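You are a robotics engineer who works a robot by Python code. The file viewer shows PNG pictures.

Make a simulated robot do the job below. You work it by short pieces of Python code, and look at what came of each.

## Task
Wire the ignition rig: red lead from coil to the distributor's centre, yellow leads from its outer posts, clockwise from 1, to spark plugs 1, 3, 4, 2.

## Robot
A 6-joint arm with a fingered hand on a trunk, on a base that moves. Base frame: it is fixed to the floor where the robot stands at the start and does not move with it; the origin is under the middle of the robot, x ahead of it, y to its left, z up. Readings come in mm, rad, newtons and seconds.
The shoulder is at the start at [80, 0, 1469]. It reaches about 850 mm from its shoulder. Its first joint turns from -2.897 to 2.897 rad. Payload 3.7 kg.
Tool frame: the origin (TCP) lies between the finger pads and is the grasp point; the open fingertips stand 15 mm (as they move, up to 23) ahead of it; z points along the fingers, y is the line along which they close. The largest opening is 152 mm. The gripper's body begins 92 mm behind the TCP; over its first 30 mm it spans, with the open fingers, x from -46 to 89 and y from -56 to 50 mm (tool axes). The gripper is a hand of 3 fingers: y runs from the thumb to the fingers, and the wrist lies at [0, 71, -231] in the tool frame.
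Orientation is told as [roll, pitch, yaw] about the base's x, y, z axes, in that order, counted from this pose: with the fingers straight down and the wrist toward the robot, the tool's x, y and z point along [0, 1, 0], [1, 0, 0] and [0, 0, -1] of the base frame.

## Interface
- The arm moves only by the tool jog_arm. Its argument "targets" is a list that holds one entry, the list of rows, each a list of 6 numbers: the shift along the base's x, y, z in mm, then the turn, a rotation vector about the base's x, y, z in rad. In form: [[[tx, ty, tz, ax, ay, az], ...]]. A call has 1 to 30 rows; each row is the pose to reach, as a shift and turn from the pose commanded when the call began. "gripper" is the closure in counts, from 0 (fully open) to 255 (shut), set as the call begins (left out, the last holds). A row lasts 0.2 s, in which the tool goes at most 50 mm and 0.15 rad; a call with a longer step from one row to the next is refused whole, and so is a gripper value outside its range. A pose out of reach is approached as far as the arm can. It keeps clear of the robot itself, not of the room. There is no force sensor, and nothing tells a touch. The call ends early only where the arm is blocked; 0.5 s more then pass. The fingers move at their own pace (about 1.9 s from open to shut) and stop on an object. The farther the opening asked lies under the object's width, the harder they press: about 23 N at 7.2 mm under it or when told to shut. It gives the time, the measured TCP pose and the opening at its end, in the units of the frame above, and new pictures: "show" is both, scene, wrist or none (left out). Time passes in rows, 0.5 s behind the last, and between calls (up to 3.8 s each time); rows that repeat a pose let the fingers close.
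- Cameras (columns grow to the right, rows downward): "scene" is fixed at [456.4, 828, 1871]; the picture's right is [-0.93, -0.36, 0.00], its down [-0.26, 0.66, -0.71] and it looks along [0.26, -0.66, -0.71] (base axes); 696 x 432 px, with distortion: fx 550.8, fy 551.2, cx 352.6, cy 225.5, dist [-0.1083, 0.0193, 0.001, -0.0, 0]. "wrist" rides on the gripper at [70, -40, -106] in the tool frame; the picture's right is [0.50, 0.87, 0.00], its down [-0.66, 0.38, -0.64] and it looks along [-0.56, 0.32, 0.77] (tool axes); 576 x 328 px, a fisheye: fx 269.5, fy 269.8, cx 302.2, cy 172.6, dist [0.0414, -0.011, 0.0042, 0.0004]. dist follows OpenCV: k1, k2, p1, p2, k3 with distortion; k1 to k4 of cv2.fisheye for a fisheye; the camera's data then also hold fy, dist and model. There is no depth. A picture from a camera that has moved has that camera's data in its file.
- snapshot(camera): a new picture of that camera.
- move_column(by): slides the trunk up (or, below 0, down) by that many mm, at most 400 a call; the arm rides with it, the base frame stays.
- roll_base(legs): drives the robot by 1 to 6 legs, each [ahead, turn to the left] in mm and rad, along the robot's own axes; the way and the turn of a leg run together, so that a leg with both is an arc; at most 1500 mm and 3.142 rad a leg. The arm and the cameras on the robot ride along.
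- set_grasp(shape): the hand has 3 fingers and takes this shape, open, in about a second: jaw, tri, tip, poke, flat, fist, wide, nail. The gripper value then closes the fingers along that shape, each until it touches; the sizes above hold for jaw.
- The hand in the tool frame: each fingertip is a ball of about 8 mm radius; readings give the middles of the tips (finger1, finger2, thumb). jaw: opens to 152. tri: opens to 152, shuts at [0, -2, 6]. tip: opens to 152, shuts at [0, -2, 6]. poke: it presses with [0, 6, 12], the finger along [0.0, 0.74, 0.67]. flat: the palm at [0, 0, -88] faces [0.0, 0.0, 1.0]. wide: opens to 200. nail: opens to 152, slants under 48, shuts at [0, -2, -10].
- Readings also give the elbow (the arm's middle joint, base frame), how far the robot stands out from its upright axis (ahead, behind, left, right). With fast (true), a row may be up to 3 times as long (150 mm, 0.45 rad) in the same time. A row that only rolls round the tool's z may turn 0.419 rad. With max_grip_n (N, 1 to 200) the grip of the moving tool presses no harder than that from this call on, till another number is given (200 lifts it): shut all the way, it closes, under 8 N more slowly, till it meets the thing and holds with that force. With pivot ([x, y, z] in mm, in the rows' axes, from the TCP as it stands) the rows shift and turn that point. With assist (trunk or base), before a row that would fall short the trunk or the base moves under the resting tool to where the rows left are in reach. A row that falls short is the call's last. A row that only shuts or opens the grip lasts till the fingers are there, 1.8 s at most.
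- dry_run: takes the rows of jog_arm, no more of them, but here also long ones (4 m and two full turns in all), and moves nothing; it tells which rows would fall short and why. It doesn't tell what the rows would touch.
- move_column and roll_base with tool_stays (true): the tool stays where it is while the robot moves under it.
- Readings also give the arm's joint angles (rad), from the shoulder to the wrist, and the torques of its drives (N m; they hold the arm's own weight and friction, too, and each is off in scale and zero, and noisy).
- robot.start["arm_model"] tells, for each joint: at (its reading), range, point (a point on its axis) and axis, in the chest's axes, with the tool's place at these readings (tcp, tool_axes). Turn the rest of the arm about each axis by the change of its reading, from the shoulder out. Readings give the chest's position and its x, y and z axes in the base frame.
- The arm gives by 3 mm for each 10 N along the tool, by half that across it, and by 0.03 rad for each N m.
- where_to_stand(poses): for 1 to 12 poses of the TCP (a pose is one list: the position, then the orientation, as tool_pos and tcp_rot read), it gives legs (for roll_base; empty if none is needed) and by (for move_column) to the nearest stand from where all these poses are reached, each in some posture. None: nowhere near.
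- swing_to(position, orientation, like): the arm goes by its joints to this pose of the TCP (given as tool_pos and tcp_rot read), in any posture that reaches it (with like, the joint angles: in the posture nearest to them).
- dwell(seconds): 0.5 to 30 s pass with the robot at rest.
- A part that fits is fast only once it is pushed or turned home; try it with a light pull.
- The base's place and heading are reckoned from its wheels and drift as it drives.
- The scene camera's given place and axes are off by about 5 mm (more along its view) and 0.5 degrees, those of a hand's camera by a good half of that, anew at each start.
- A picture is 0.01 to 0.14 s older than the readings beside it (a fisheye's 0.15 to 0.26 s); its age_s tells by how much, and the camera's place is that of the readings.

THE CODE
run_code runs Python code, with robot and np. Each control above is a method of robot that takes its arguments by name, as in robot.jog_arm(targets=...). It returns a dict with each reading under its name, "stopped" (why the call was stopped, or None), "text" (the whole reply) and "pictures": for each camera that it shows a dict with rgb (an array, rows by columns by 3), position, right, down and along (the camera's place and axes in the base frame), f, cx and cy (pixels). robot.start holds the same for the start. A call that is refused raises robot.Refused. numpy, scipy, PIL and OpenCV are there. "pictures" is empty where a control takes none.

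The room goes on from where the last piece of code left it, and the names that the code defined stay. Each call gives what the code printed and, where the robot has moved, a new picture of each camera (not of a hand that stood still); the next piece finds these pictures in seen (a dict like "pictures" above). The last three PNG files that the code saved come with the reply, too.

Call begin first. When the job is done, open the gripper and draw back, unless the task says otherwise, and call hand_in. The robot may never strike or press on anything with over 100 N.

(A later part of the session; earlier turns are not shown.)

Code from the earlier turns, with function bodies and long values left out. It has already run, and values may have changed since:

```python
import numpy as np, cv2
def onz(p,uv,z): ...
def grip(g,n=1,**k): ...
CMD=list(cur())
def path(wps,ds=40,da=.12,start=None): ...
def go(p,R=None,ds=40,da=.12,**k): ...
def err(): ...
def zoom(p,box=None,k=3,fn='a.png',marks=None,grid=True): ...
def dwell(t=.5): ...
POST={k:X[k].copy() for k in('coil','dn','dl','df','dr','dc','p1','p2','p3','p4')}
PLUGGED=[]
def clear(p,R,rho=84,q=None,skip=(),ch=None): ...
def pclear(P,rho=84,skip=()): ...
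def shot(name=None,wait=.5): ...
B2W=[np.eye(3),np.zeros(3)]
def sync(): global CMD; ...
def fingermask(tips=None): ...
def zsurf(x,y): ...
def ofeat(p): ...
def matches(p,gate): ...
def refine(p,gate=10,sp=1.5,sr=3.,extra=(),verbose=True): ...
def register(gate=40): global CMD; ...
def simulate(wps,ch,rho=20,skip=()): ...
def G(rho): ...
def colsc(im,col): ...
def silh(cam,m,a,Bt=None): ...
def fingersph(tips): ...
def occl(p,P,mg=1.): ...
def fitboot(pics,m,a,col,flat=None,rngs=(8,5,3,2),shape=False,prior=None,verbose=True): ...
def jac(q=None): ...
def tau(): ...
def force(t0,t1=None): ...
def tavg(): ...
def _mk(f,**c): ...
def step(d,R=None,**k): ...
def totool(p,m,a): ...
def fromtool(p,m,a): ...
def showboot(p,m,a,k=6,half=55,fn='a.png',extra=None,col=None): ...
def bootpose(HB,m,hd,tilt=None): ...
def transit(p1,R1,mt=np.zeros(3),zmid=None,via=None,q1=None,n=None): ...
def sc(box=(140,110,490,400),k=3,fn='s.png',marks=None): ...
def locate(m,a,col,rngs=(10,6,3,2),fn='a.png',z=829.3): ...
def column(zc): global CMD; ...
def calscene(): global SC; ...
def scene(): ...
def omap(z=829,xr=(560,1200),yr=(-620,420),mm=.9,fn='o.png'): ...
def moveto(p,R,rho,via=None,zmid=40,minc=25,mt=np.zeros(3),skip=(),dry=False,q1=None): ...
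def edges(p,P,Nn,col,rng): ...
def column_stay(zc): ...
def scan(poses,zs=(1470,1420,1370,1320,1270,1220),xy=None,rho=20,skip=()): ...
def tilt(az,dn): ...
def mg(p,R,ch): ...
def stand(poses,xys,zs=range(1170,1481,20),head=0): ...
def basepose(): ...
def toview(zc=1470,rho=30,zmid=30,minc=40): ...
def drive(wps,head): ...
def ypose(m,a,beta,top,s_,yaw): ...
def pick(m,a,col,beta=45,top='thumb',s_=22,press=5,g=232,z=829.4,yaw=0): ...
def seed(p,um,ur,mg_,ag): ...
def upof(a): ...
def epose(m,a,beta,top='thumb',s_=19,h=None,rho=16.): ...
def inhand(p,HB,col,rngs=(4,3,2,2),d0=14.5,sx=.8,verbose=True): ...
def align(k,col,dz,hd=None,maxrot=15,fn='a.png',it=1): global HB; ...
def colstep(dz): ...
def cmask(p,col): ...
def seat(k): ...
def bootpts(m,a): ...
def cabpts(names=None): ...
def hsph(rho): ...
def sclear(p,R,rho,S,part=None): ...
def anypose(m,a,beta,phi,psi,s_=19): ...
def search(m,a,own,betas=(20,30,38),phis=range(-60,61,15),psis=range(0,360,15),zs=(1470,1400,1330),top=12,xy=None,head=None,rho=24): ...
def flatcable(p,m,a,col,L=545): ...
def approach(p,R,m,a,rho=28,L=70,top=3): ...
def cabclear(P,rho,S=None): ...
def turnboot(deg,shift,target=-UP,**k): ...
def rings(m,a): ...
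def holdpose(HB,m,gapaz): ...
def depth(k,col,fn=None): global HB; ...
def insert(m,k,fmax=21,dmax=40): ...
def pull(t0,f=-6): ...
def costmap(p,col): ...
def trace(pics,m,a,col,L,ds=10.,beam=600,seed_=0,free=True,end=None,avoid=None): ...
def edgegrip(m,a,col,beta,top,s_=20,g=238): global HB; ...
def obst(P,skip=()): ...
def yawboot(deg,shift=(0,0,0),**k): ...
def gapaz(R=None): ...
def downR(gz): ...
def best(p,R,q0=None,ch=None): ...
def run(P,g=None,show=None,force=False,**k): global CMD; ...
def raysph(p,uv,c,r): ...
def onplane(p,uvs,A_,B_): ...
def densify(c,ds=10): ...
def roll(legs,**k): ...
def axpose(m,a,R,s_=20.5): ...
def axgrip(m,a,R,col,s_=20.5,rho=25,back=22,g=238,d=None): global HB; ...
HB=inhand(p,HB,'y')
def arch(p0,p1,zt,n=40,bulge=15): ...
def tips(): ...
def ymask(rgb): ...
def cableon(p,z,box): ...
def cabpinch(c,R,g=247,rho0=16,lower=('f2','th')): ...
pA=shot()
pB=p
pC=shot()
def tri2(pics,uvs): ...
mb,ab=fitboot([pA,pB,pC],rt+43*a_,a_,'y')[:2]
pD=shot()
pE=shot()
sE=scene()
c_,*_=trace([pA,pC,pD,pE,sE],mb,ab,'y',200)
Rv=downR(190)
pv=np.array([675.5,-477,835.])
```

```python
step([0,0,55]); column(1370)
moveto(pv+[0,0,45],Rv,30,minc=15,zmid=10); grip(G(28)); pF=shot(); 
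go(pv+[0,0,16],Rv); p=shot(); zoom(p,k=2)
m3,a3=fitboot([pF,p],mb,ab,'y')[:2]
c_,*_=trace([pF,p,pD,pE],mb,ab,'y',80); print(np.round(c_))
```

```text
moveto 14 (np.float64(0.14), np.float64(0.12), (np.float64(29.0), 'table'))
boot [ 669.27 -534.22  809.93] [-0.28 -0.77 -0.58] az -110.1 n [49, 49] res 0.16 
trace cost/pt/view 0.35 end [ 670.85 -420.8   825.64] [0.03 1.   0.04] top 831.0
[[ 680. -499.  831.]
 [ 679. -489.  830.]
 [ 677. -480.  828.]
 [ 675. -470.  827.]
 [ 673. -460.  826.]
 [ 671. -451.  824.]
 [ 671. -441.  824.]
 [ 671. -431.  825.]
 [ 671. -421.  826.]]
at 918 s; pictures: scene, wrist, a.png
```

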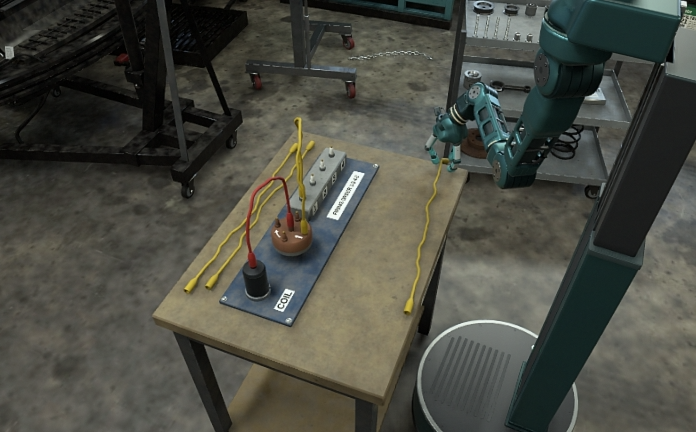

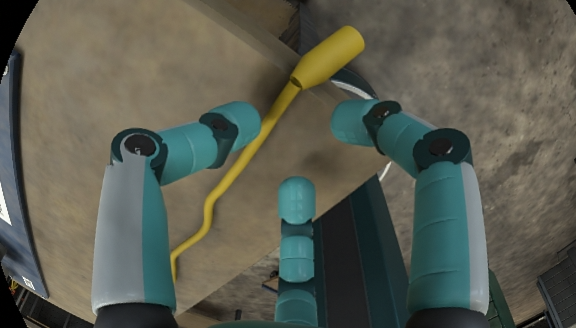

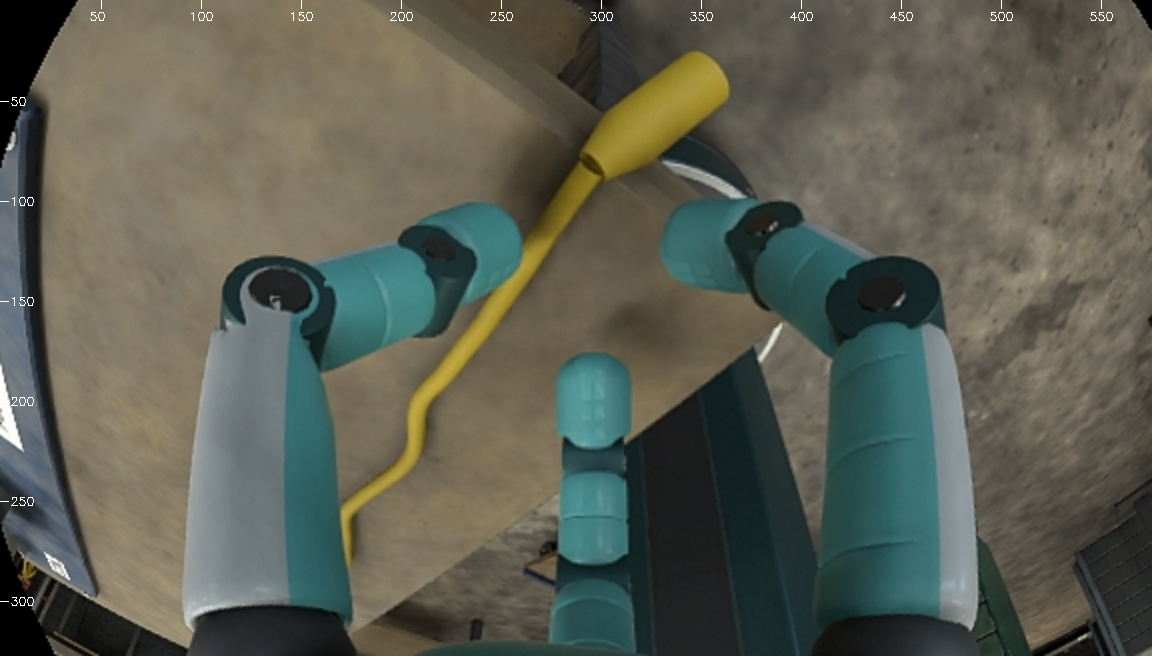

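```python
def wedge(c,az,rho=12.3,F=3.0,z0=846):
    R=downR(az); grip(G(rho))
    ctr=np.array([c[0],c[1]])+0.25*rho*np.array([np.cos(np.radians(az)),np.sin(np.radians(az))])
    go(np.r_[ctr,z0+10],R); go(np.r_[ctr,z0],R,ds=5); t0=tau()
    for z in np.arange(z0-3,829,-1.5):
        go(np.r_[ctr,z],R); f=force(t0); print(z,np.round(f[2],1),end=' | ')
        if f[2]>F: break
    print(tips()); return t0
step([0,25,10])
t0=wedge([671.3,-441],183); p=shot(); zoom(p,k=2)
```

```text
843.0 1.3 | 841.5 1.3 | 840.0 2.4 | 838.5 3.0 | [[10.7, 5.3, 5.6], [-10.2, 5.8, 6.2], [0.0, -11.4, 6.4]]
at 925 s; pictures: scene, wrist, a.png
```

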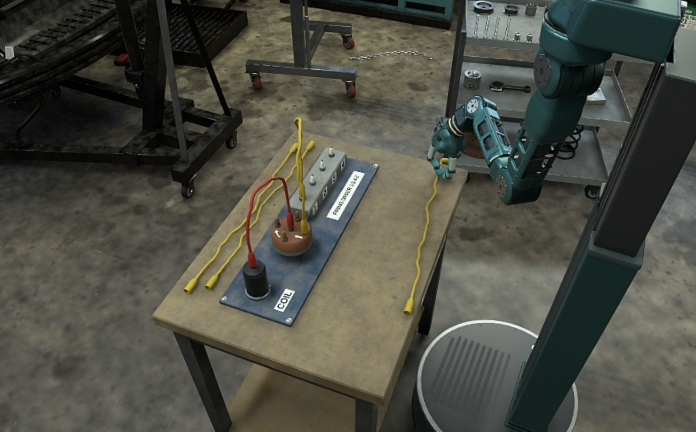

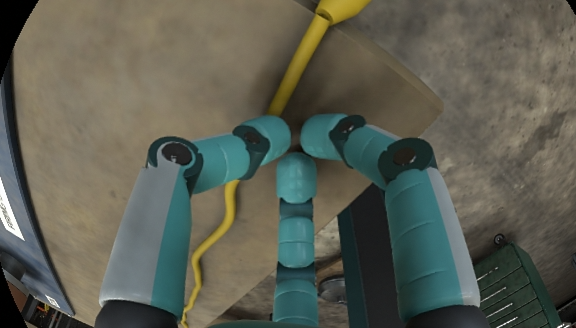

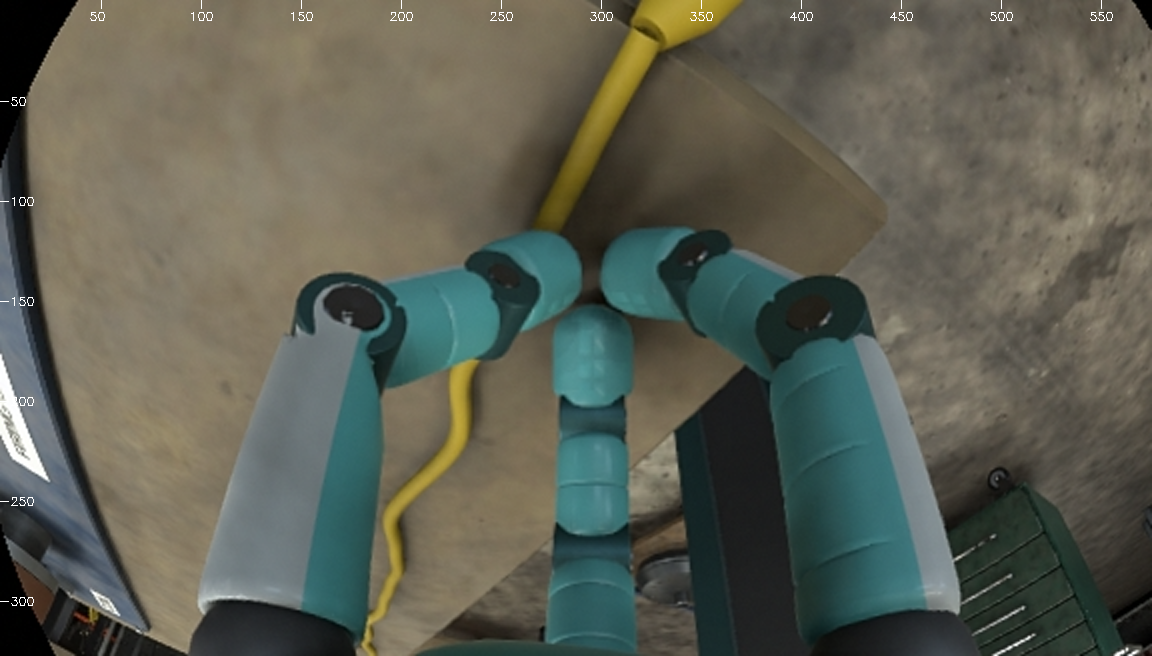

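```python
print(CMD[0], p['tool'][0], p['fk'][0], p['T'][0]); print(err())
print(onz(p,(275,112),824.5), onz(p,(232,185),824.5), onz(p,(300,62),827))
print(B2W)
```

```text
[ 668.23 -441.16  838.5 ] [ 656.54 -441.63  839.3 ] [ 656.2  -442.31  839.32] [ 655.63 -441.55  838.94]
(array([-11.69,  -0.47,   0.8 ]), array([-1.  , -0.05,  0.87]))
[ 673.45 -448.76  824.5 ] [ 671.61 -390.84  824.5 ] [ 677.32 -477.84  827.  ]
[array([[ 1.  ,  0.02,  0.  ],
       [-0.02,  1.  ,  0.  ],
       [ 0.  ,  0.  ,  1.  ]]), array([-10.49,  11.61,   0.  ])]
at 925 s; pictures: none, as the robot has not moved
```

```python
step([0,0,16]); dwell(0.5); sync(); print(err())
p=shot(); print(CMD[0],p['T'][0],p['tool'][0])
W=cableon(p,824.5,(620,720,-470,-400))
for y in range(-465,-405,10):
    k=abs(W[:,1]-y)<3
    if k.sum(): print(y,k.sum(),np.round([W[k,0].min(),W[k,0].mean(),W[k,0].max()],1))
zoom(p,k=2)
```

```text
(array([0.08, 0.22, 0.77]), array([0.87, 0.71, 0.27]))
[ 656.08 -441.34  853.33] [ 656.08 -441.31  853.33] [ 656.15 -441.13  854.1 ]
-465 155 [671.3 675.2 679.2]
-455 128 [670.7 674.2 677.7]
-445 118 [669.8 673.1 676.6]
at 928 s; pictures: scene, wrist, a.png
```

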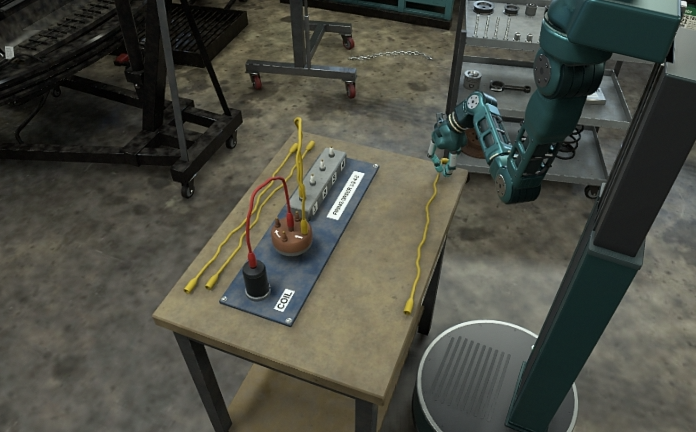

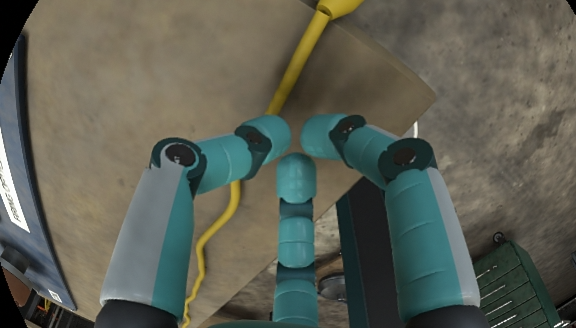

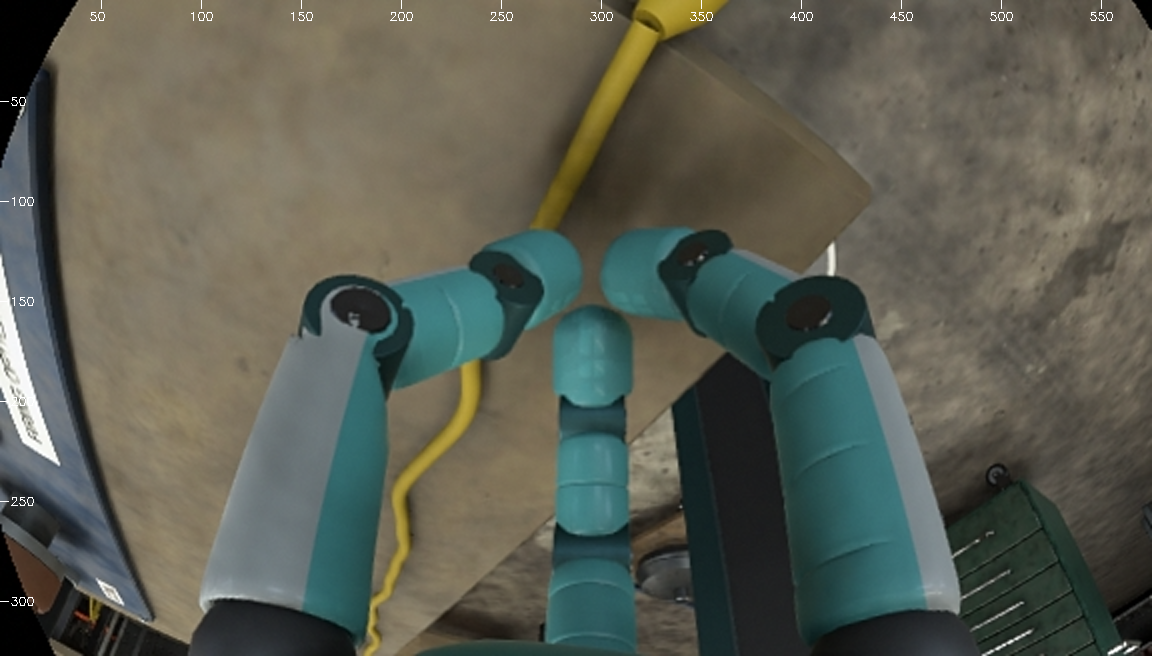

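```python
t0=wedge([672.7,-441],185,F=3.5); print(err()); p=shot(); zoom(p,k=2,fn='b.png')
step([2,-25,0],ds=5); print(force(t0),tips()); p=shot(); zoom(p,k=2)
```

```text
843.0 0.5 | 841.5 0.5 | 840.0 0.5 | 838.5 0.2 | 837.0 0.7 | 835.5 2.2 | 834.0 1.8 | 832.5 6.2 | [[11.7, 5.8, 5.7], [-9.9, 5.4, 6.1], [-0.5, -13.2, 6.1]]
(array([0.72, 0.39, 2.7 ]), array([-4.07,  0.65, -0.03]))
[0.64 1.75 3.08] [[11.6, 7.0, 6.4], [-10.5, 6.5, 5.7], [-0.2, -12.3, 5.8]]
at 938 s; pictures: scene, wrist, b.png, a.png
```

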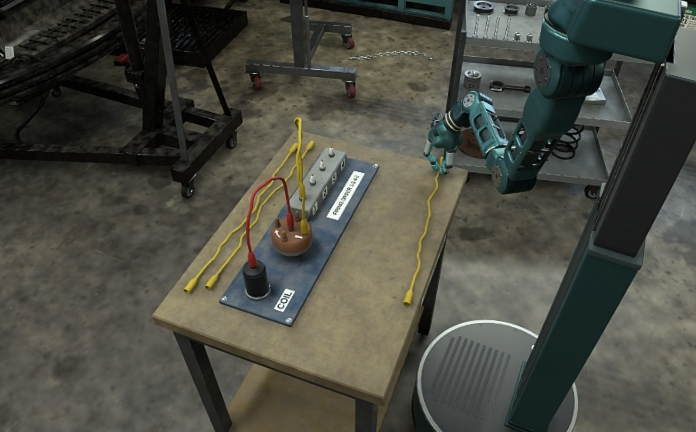

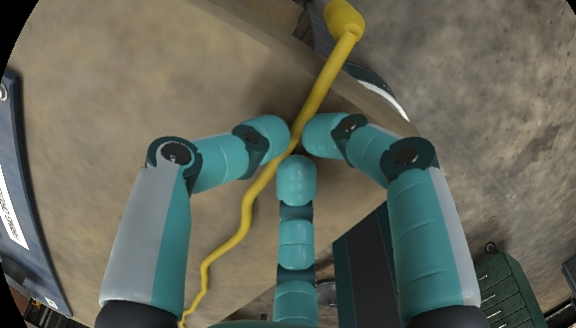

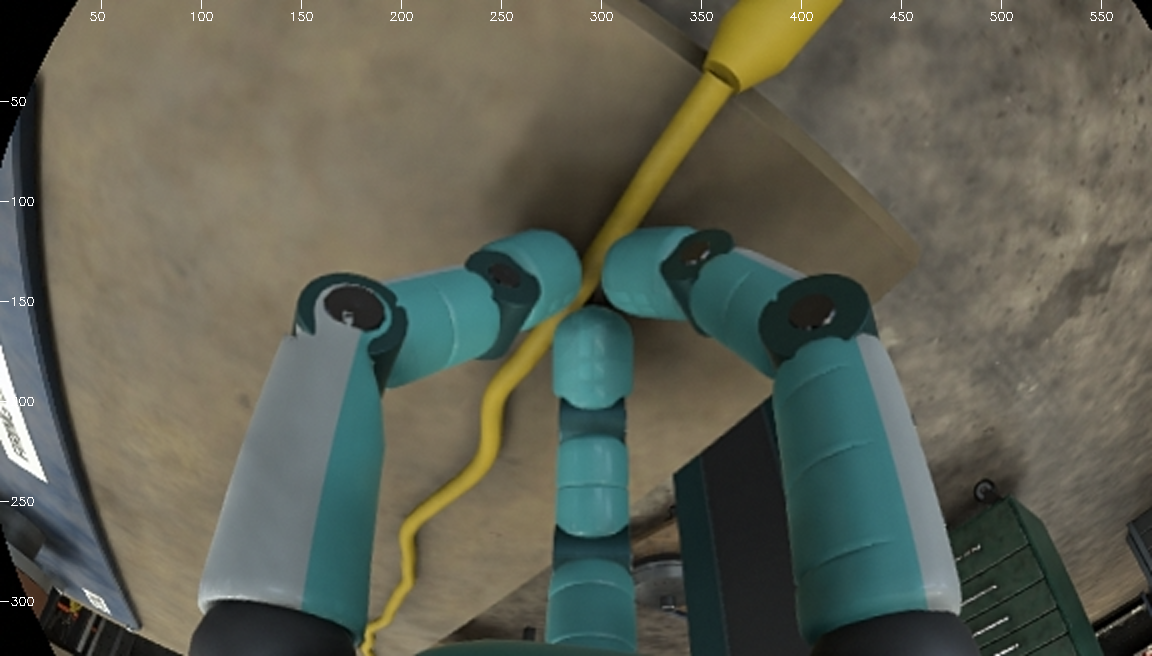

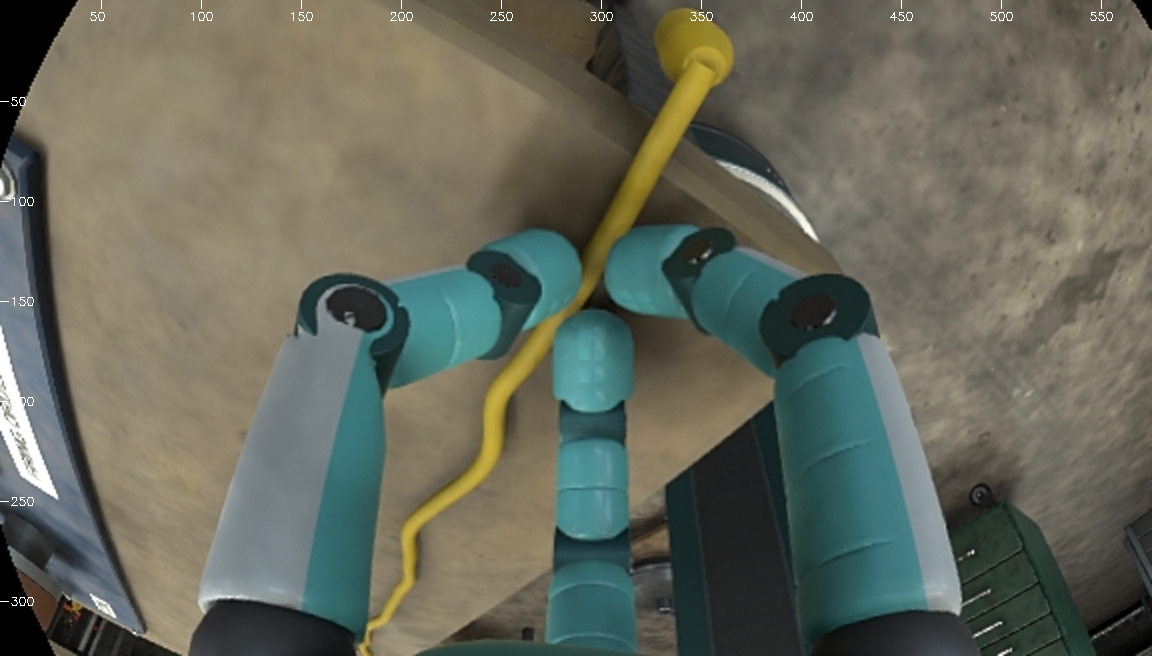

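```python
step([2,-25,0],ds=5); print(force(t0),tips()); p=shot(); zoom(p,k=2,fn='b.png')
step([0,0,20],ds=5); grip(G(30)); step([0,-35,5]); pA=shot(); step([25,-20,0]); pB=shot(); zoom(pB,k=2); zoom(pA,k=2,fn='c.png')
```

```text
[1.95 2.23 1.96] [[7.9, 5.1, 4.5], [-10.2, 6.1, 6.3], [0.1, -12.3, 5.7]]
at 950 s; pictures: scene, wrist, b.png, a.png, c.png
```

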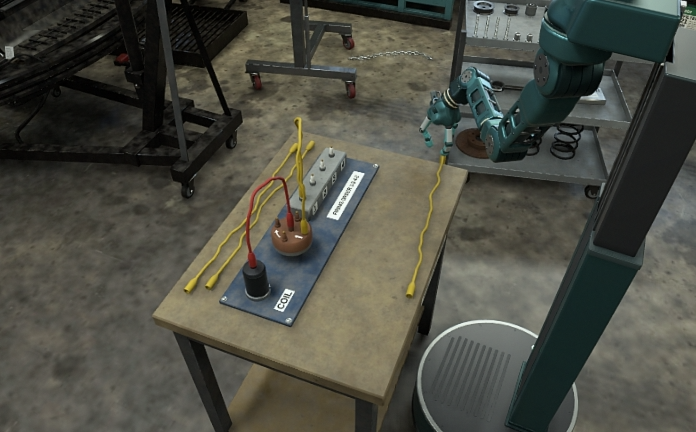

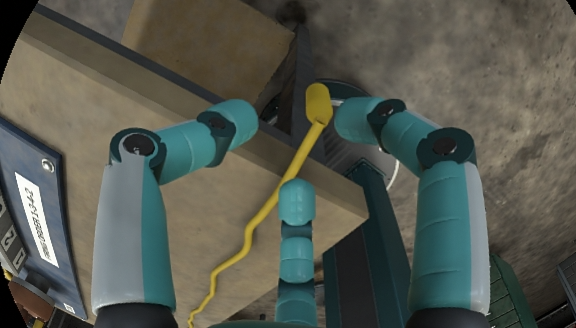

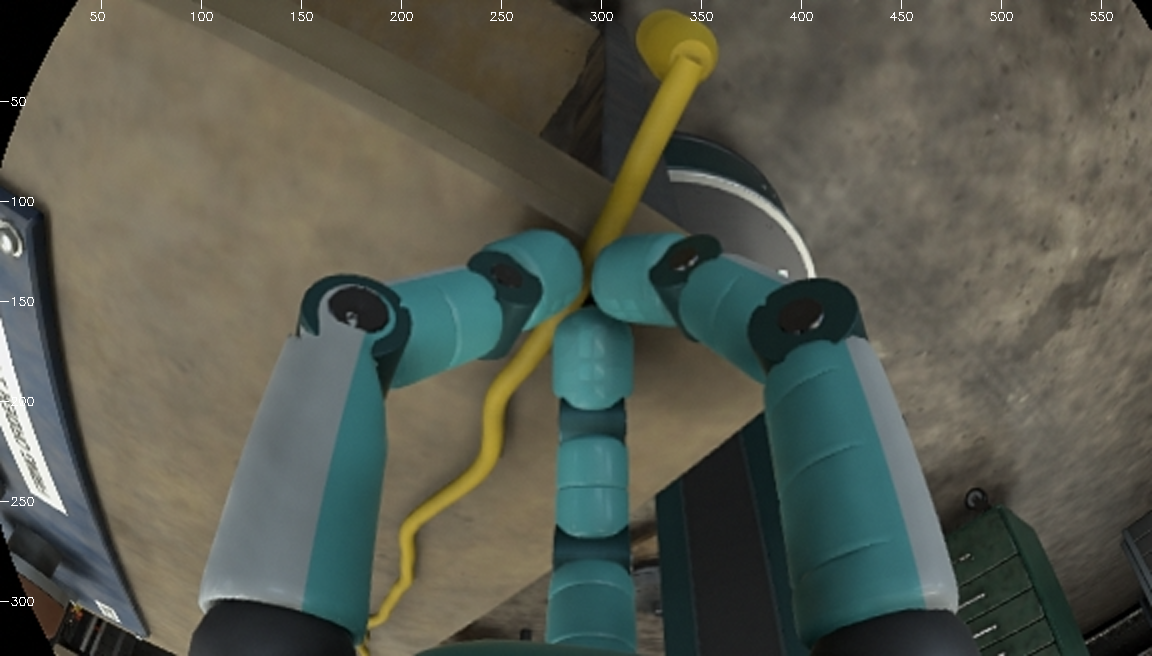

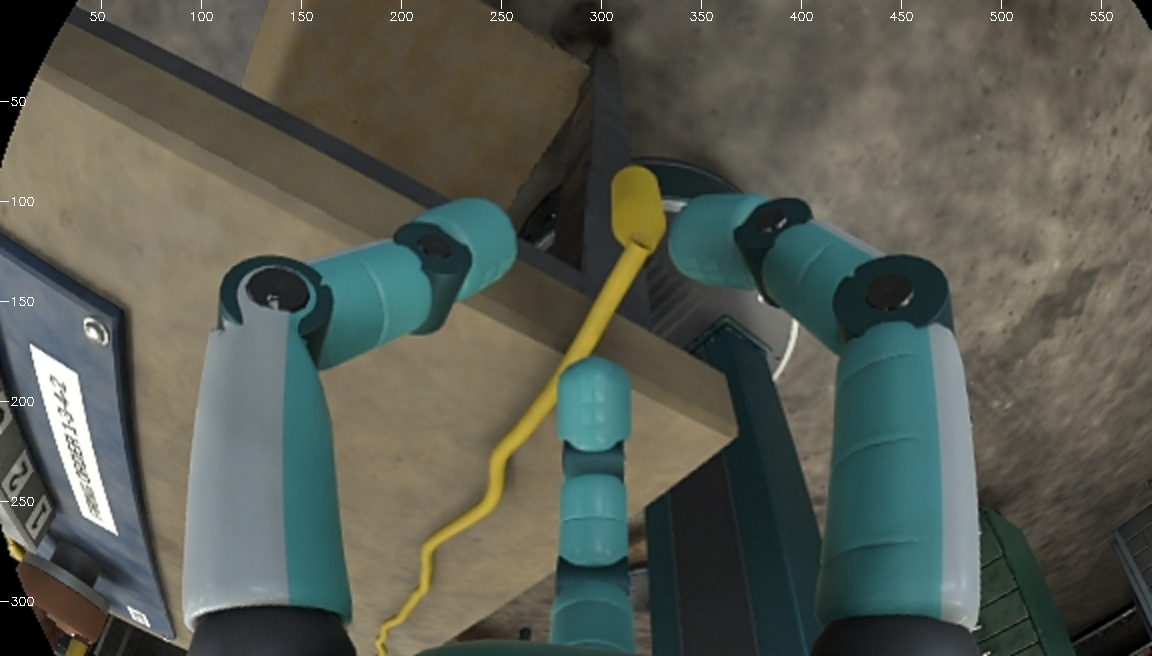

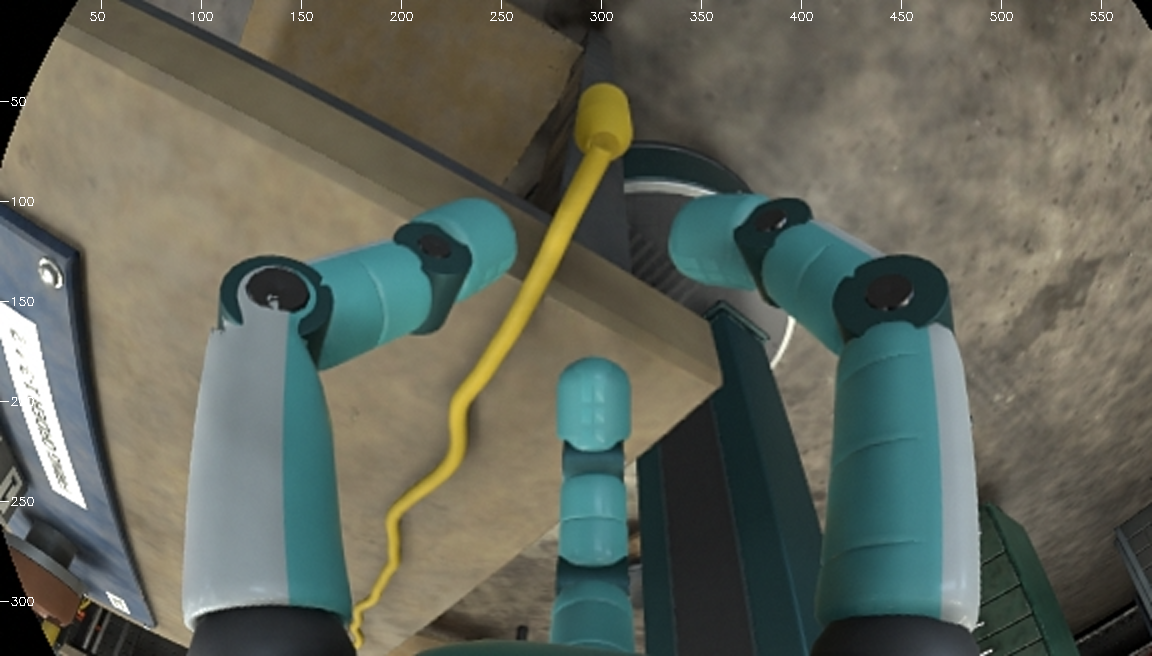

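```python
rt=tri2([pA,pB],[(302,75),(320,122)]); mo=tri2([pA,pB],[(301,52),(317,92)]); print(rt,mo)
a_=np.array([0,0,-1.])
mb,ab=fitboot([pA,pB],rt+43*a_,a_,'y')[:2]; showboot(pB,mb,ab,col='y')
for az in (95,105,120,135,200,210):
    R=downR(az); pp=axpose(mb,ab,R); pp=pp[0] if isinstance(pp,tuple) else pp
    print(az,np.round(pp)); scan([(pp+[0,0,50],R),(pp,R)],zs=(1370,1320,1270,1220),rho=25)
```

```text
[ 682.85 -546.92  816.07] [ 684.89 -549.23  775.26]
boot [ 685.47 -550.13  780.1 ] [ 0.02 -0.03 -1.  ] az -60.6 n [45, 47] res 0.39 
95 [ 685. -550.  807.]
1370 ['0.51/1.5/36', '0.59/1.3/11']
1320 ['0.44/1.6/36', '0.51/1.5/11']
1270 ['0.37/1.7/36', '0.44/1.6/11']
1220 ['0.29/1.8/36', '0.37/1.7/11']
105 [ 685. -550.  807.]
1370 ['0.31/1.5/33', '0.37/1.3/5']
1320 ['0.26/1.7/33', '0.31/1.5/5']
1270 ['0.21/1.8/33', '0.26/1.7/5']
1220 ['0.17/1.9/33', '0.21/1.8/5']
120 [ 685. -550.  807.]
1370 ['   --   ', '0.01/1.4/-1']
1320 ['   --   ', '   --   ']
1270 ['   --   ', '   --   ']
1220 ['   --   ', '   --   ']
135 [ 685. -550.  807.]
1370 ['0.06/1.5/29', '0.09/1.4/-4']
1320 ['0.03/1.7/29', '0.06/1.5/-4']
1270 ['0.01/1.8/29', '0.03/1.7/-4']
1220 ['   --   ', '0.01/1.8/-4']
200 [ 685. -550.  807.]
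1370 ['0.40/1.3/34', '0.55/1.0/8']
1320 ['0.26/1.4/34', '0.40/1.3/8']
1270 ['0.14/1.5/34', '0.26/1.4/8']
1220 ['0.03/1.6/34', '0.14/1.5/8']
210 [ 685. -550.  807.]
1370 ['0.31/1.2/37', '0.47/0.9/14']
1320 ['0.18/1.3/37', '0.31/1.2/14']
1270 ['0.06/1.5/37', '0.18/1.3/14']
1220 ['   --   ', '0.06/1.5/14']
at 950 s; pictures: a.png
```

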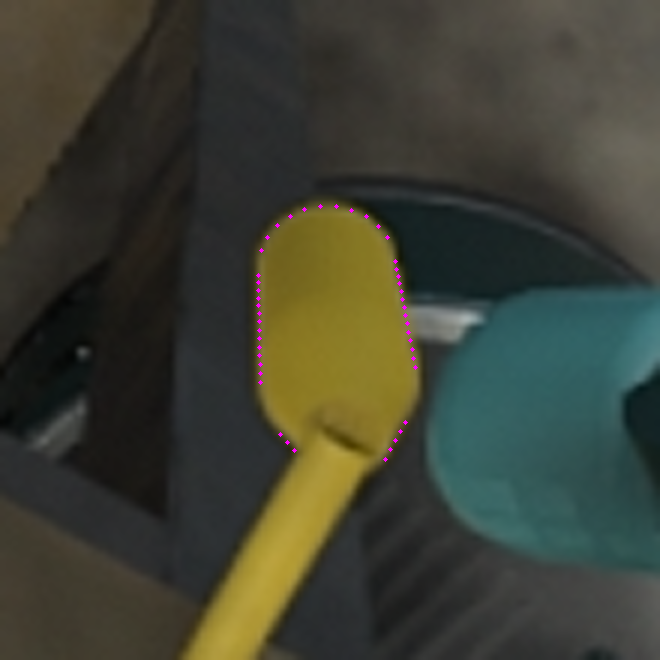

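```python
R=downR(207)
go(np.array([685,-552,860.]),R)
p=axgrip(mb,np.array([0,0,-1.]),R,'y')
```

```text
(np.float64(0.36), np.float64(0.04), (np.float64(20.8), 'table')) (np.float64(12.7), 'table')
boot [ 686.65 -550.4   781.89] [ 0.01 -0.01 -1.  ] az -61.0 n [47] res 0.09 
F [-0.14  0.36 -0.18] [ 0.15 -0.   -0.4 ]
boot [ 685.99 -550.46  780.79] [ 0.01 -0.01 -1.  ] az -37.6 n [48] res 0.1 
resid [-1.4   0.88 -0.63]
13.9 [[13.3, 7.5, 4.2], [-11.2, 7.8, 5.4], [-0.3, -12.0, 4.3]] [ 0.29  0.18 -0.67]
inhand m [ 0.5  -0.77 26.62] a [ 0.01 -0.07  1.  ] beta 4.0 s [22.79 21.9  21.49] d [14.67 13.46 12.77] n 17 world [ 687.46 -550.06  781.94] [ 0.07  0.02 -1.  ]
at 959 s; pictures: scene, wrist, a.png
```

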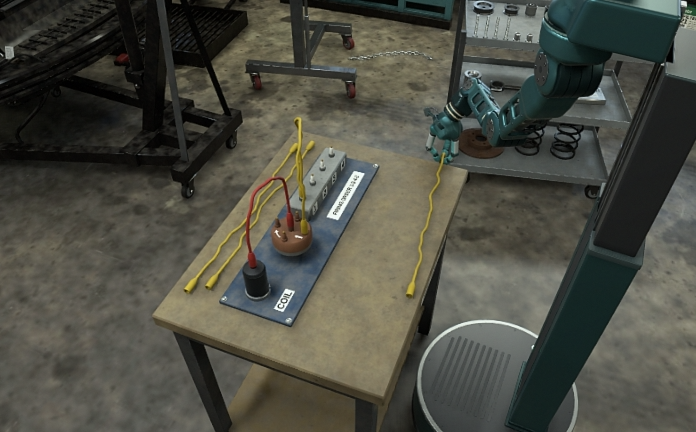

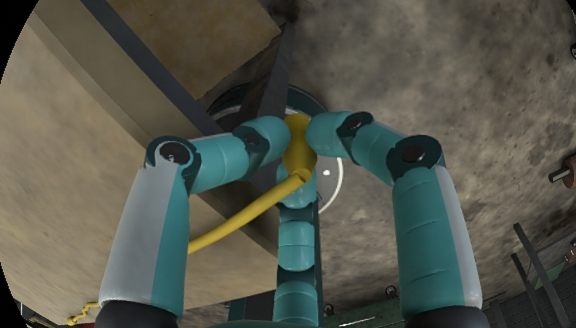

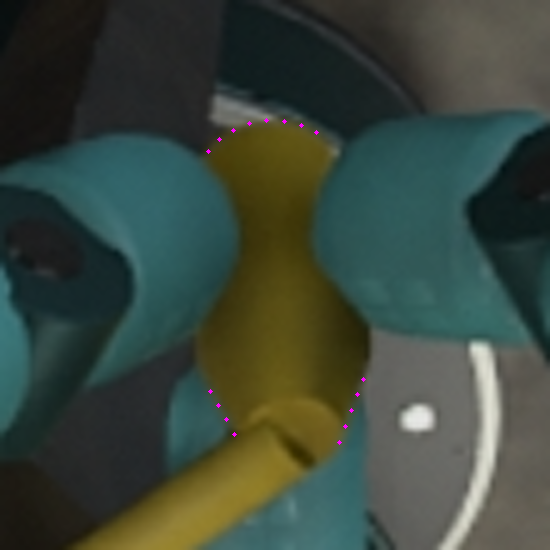

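```python
P=path([(np.array([690,-555,880.]),downR(207)),(np.array([800,-535,900.]),downR(205)),(np.array([880,-470,950.]),downR(203))],ds=15)
print(pclear(P,14)); run(P); p=shot(); HB=inhand(p,HB,'y'); sc()
```

```text
(np.float64(0.29), np.float64(0.07), (np.float64(21.7), 'table'))
inhand m [ 0.47 -0.7  27.08] a [ 0.01 -0.07  1.  ] beta 4.0 s [23.2  21.3  21.97] d [14.74 13.7  12.82] n 18 world [ 879.84 -470.22  923.1 ] [ 0.07  0.01 -1.  ]
at 965 s; pictures: scene, wrist, s.png
```

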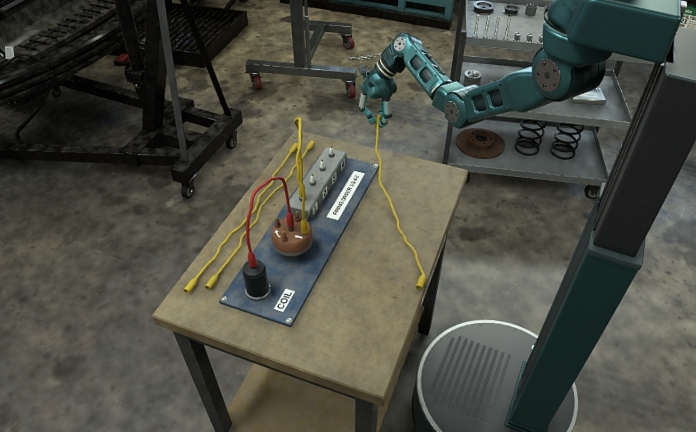

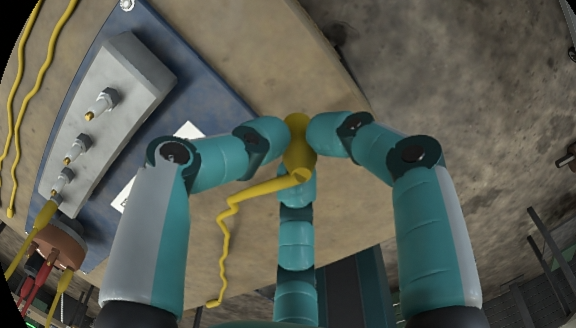

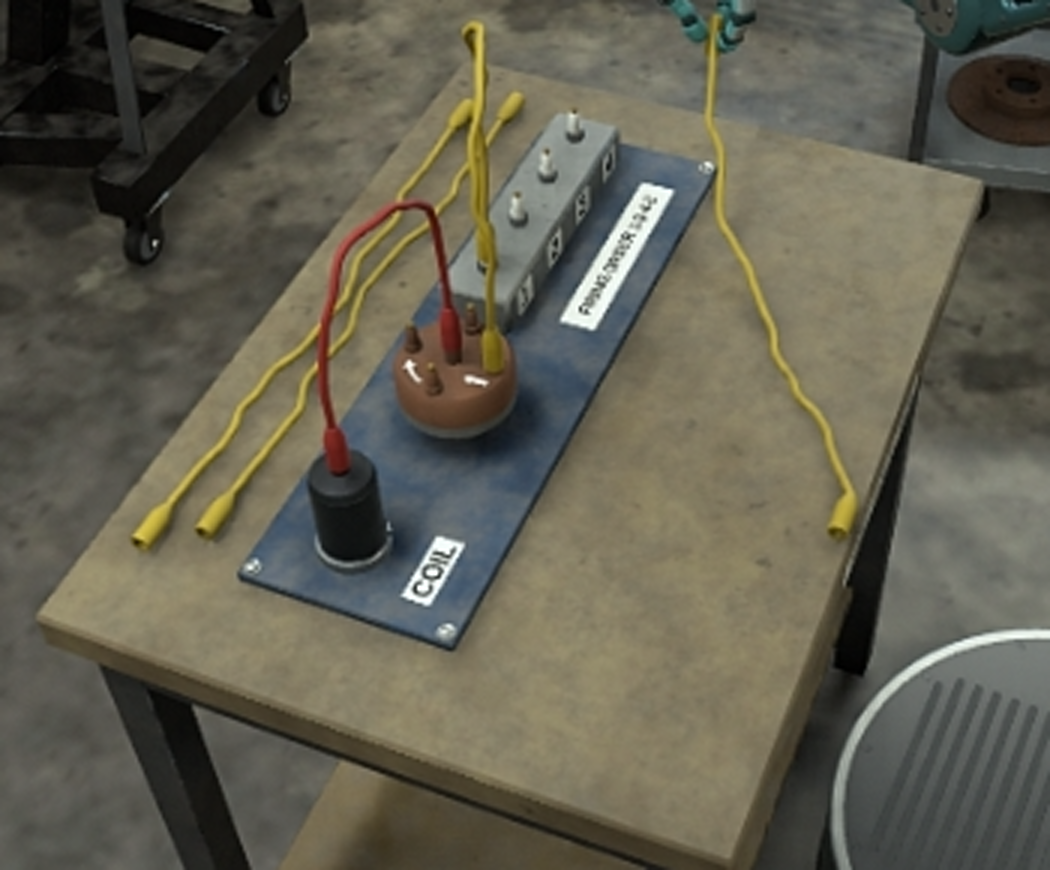

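```python
pp,RR=holdpose(HB,POST['p3']+[0,0,28],203)
scan([(pp,RR),(pp-[0,0,56],RR)],zs=(1440,1410,1370,1340),skip=('p3',))
P=path([(np.array([940,-380,970.]),downR(203)),(pp,RR)],ds=15)
print(pclear(P,14,('p3',)),cabclear(P,14,cabpts(['A']))); run(P); p=shot(); sc()
```

```text
1440 ['0.61/0.7/56', '   --   ']
1410 ['0.56/0.9/56', '0.53/0.6/17']
1370 ['0.50/1.0/56', '0.59/0.8/17']
1340 ['0.47/1.1/56', '0.54/0.9/17']
(np.float64(0.5), np.float64(0.03), (np.float64(45.3), 'p4')) [271. 259. 247. 235. 222. 210. 198. 186. 172. 159. 146. 133. 120. 107.  95.  83.]
at 970 s; pictures: scene, wrist, s.png
```

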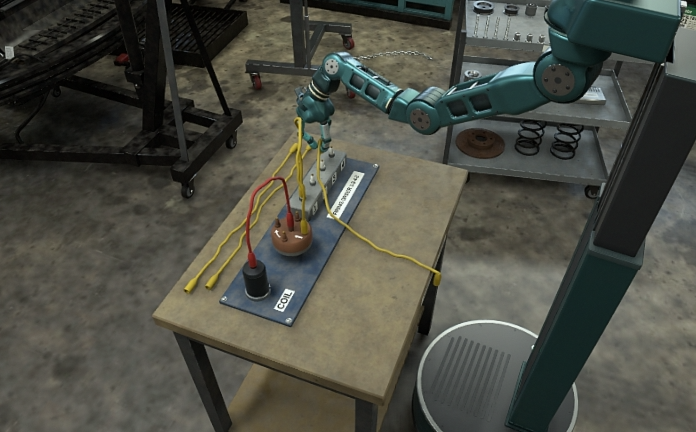

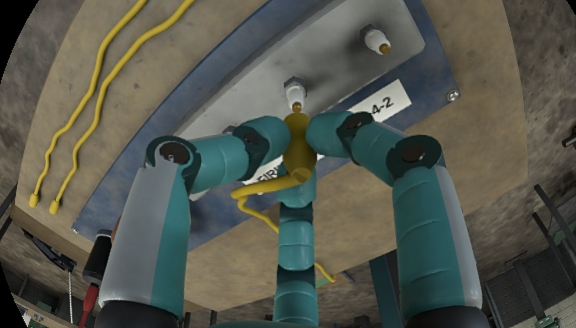

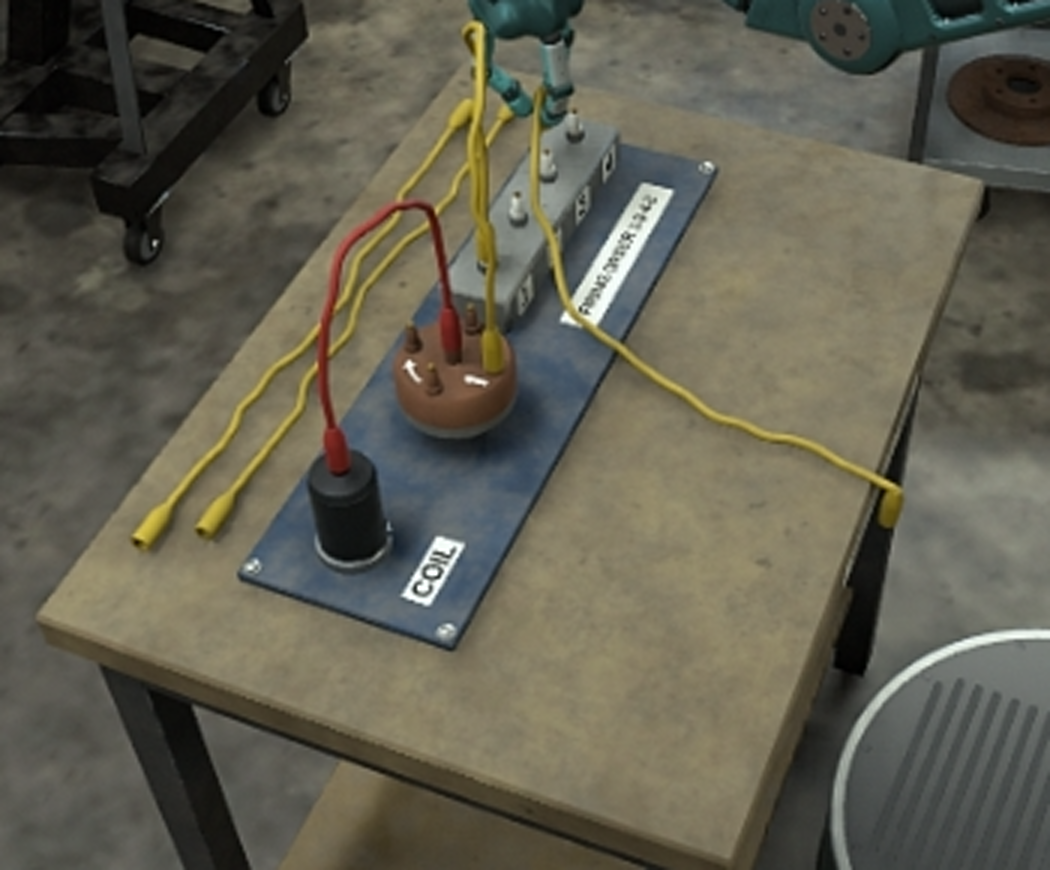

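```python
r=align('p3','y',10,it=2); m=r[1]
```

```text
refine n 52 d [ 1.31 -0.84  0.69  0.05 -0.19 -1.26] res 0.25 tcp shift [ 1.39 -0.75  0.68]
inhand m [ 0.33 -0.66 27.56] a [ 0.01 -0.07  1.  ] beta 4.2 s [23.71 21.79 22.4 ] d [14.77 13.52 12.98] n 18 world [ 982.08 -284.85  934.92] [ 0.01  0.   -1.  ]
 mouth err [ 2.71 -2.56 27.55] tilt 0.3
refine n 48 d [ 1.26 -0.75  0.05  0.03  0.45 -0.59] res 0.3 tcp shift [ 1.24 -0.7   0.08]
inhand m [ 0.57 -0.7  27.68] a [ 0.02 -0.07  1.  ] beta 4.1 s [23.78 21.95 22.54] d [14.67 13.69 12.92] n 17 world [ 978.53 -281.94  917.78] [-0. -0. -1.]
 mouth err [-0.83  0.34 10.41] tilt 0.3
refine n 72 d [ 1.25 -0.22 -0.32 -0.23 -0.09 -0.38] res 0.23 tcp shift [ 1.27 -0.21 -0.34]
inhand m [ 0.55 -0.7  27.65] a [ 0.01 -0.07  1.  ] beta 4.1 s [23.77 21.91 22.52] d [14.65 13.7  12.92] n 17 world [ 978.59 -280.91  917.37] [-0.    0.01 -1.  ]
 mouth err [-0.77  1.37 10.  ] tilt 0.4 q [ 0.18  0.81  0.    0.97  0.4  -1.29  2.48]
at 980 s; pictures: scene, wrist, a.png
```

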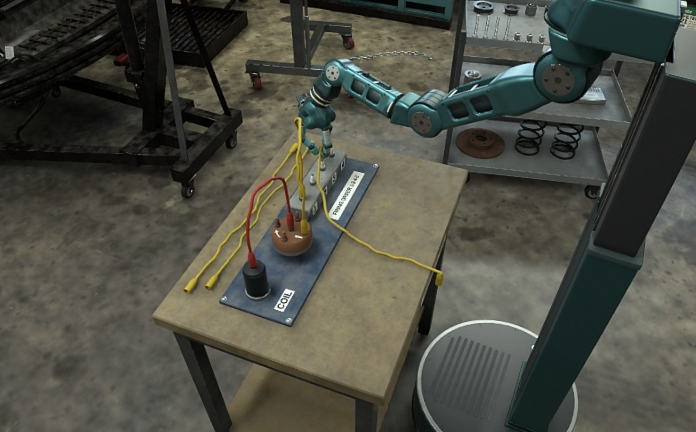

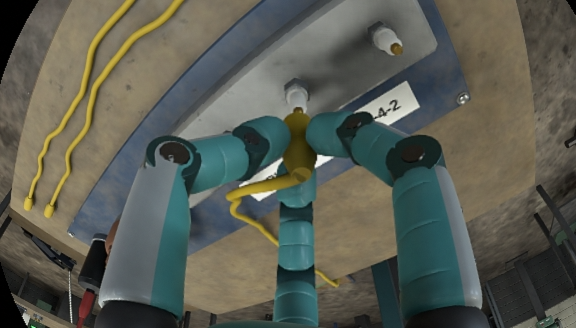

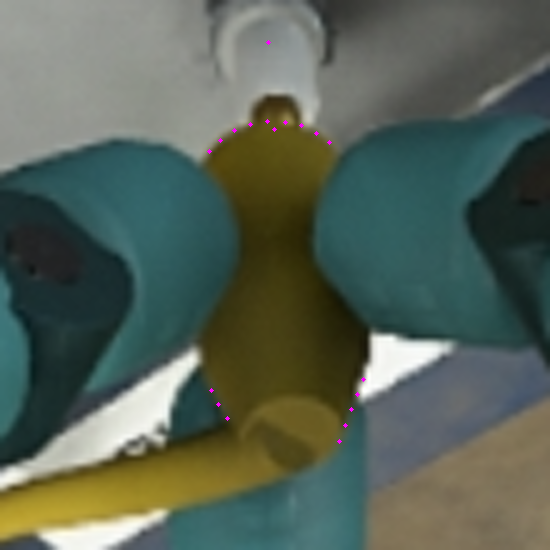

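```python
d=np.array([0.7,-1.1,0]); step(d); m=m+d
t0=insert(m,'p3',fmax=24,dmax=42); _=depth('p3','y')
```

```text
1/2.0:1(-0,0) -2/-1.5:1(0,0) -5/-4.4:0(-0,0) -8/-7.2:1(0,0) -10/-9.1:3(-0,-0) -12/-9.0:4(-0,-1) -14/-11.6:5(-0,-1) -16/-13.1:5(0,-0) -18/-13.9:7(-1,-0) -20/-14.1:8(-1,-0) -22/-14.6:10(-1,0) -24/-16.4:12(-0,-1) -26/-16.7:14(-1,-1) -28/-20.7:13(-1,-1) -30/-21.1:14(-3,-1) -32/-21.8:16(-2,-1) -34/-23.1:17(-4,0) -36/-23.6:20(-3,0) -38/-24.2:21(-3,1) -40/-25.6:22(-2,0)
inhand m [-0.05  3.   21.94] a [ 0.02 -0.05  1.  ] beta 3.2 s [16.53 16.94 18.62] d [14.29 13.25 12.2 ] n 17 world [ 979.07 -282.75  886.63] [-0.   -0.01 -1.  ]
 DEPTH [ -0.3   -0.46 -20.73] tilt 0.4
at 993 s; pictures: scene, wrist
```

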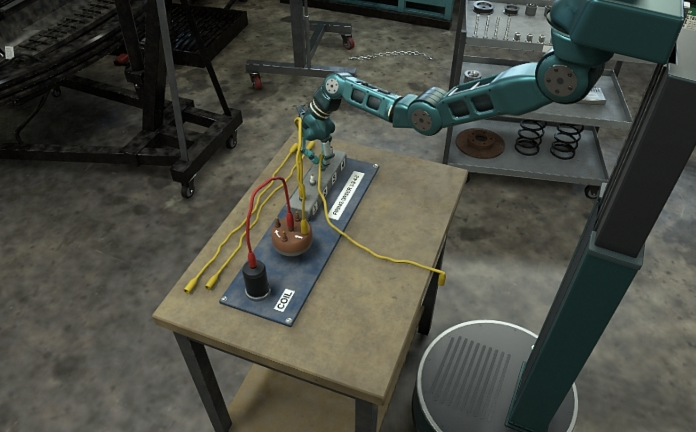

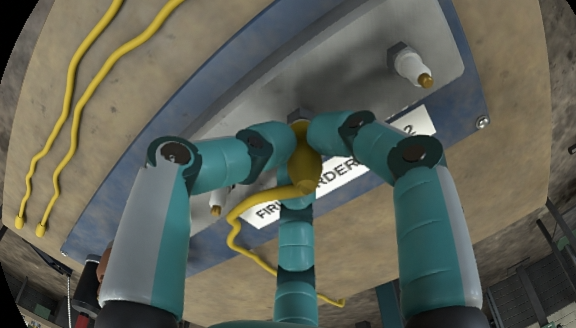

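```python
pull(t0,-7); mm=depth('p3','y')
if mm[2]-POST['p3'][2]<-19.5:
    step([0,0,-4]); grip(G(32)); PLUGGED.append('p3'); step([0,0,50],ds=15); p=shot(); zoom(p,k=2); sc()
```

```text
pull 17 10 4 2 -2 -5 -6 -6 -7
inhand m [ 1.04 -0.95 28.71] a [ 0.04 -0.09  0.99] beta 5.6 s [21.59 23.18 21.72] d [14.8  14.97 15.01] n 19 world [ 978.98 -282.7   887.02] [ 0.02 -0.02 -1.  ]
 DEPTH [ -0.38  -0.42 -20.35] tilt 1.6
at 1002 s; pictures: scene, wrist, a.png, s.png
```

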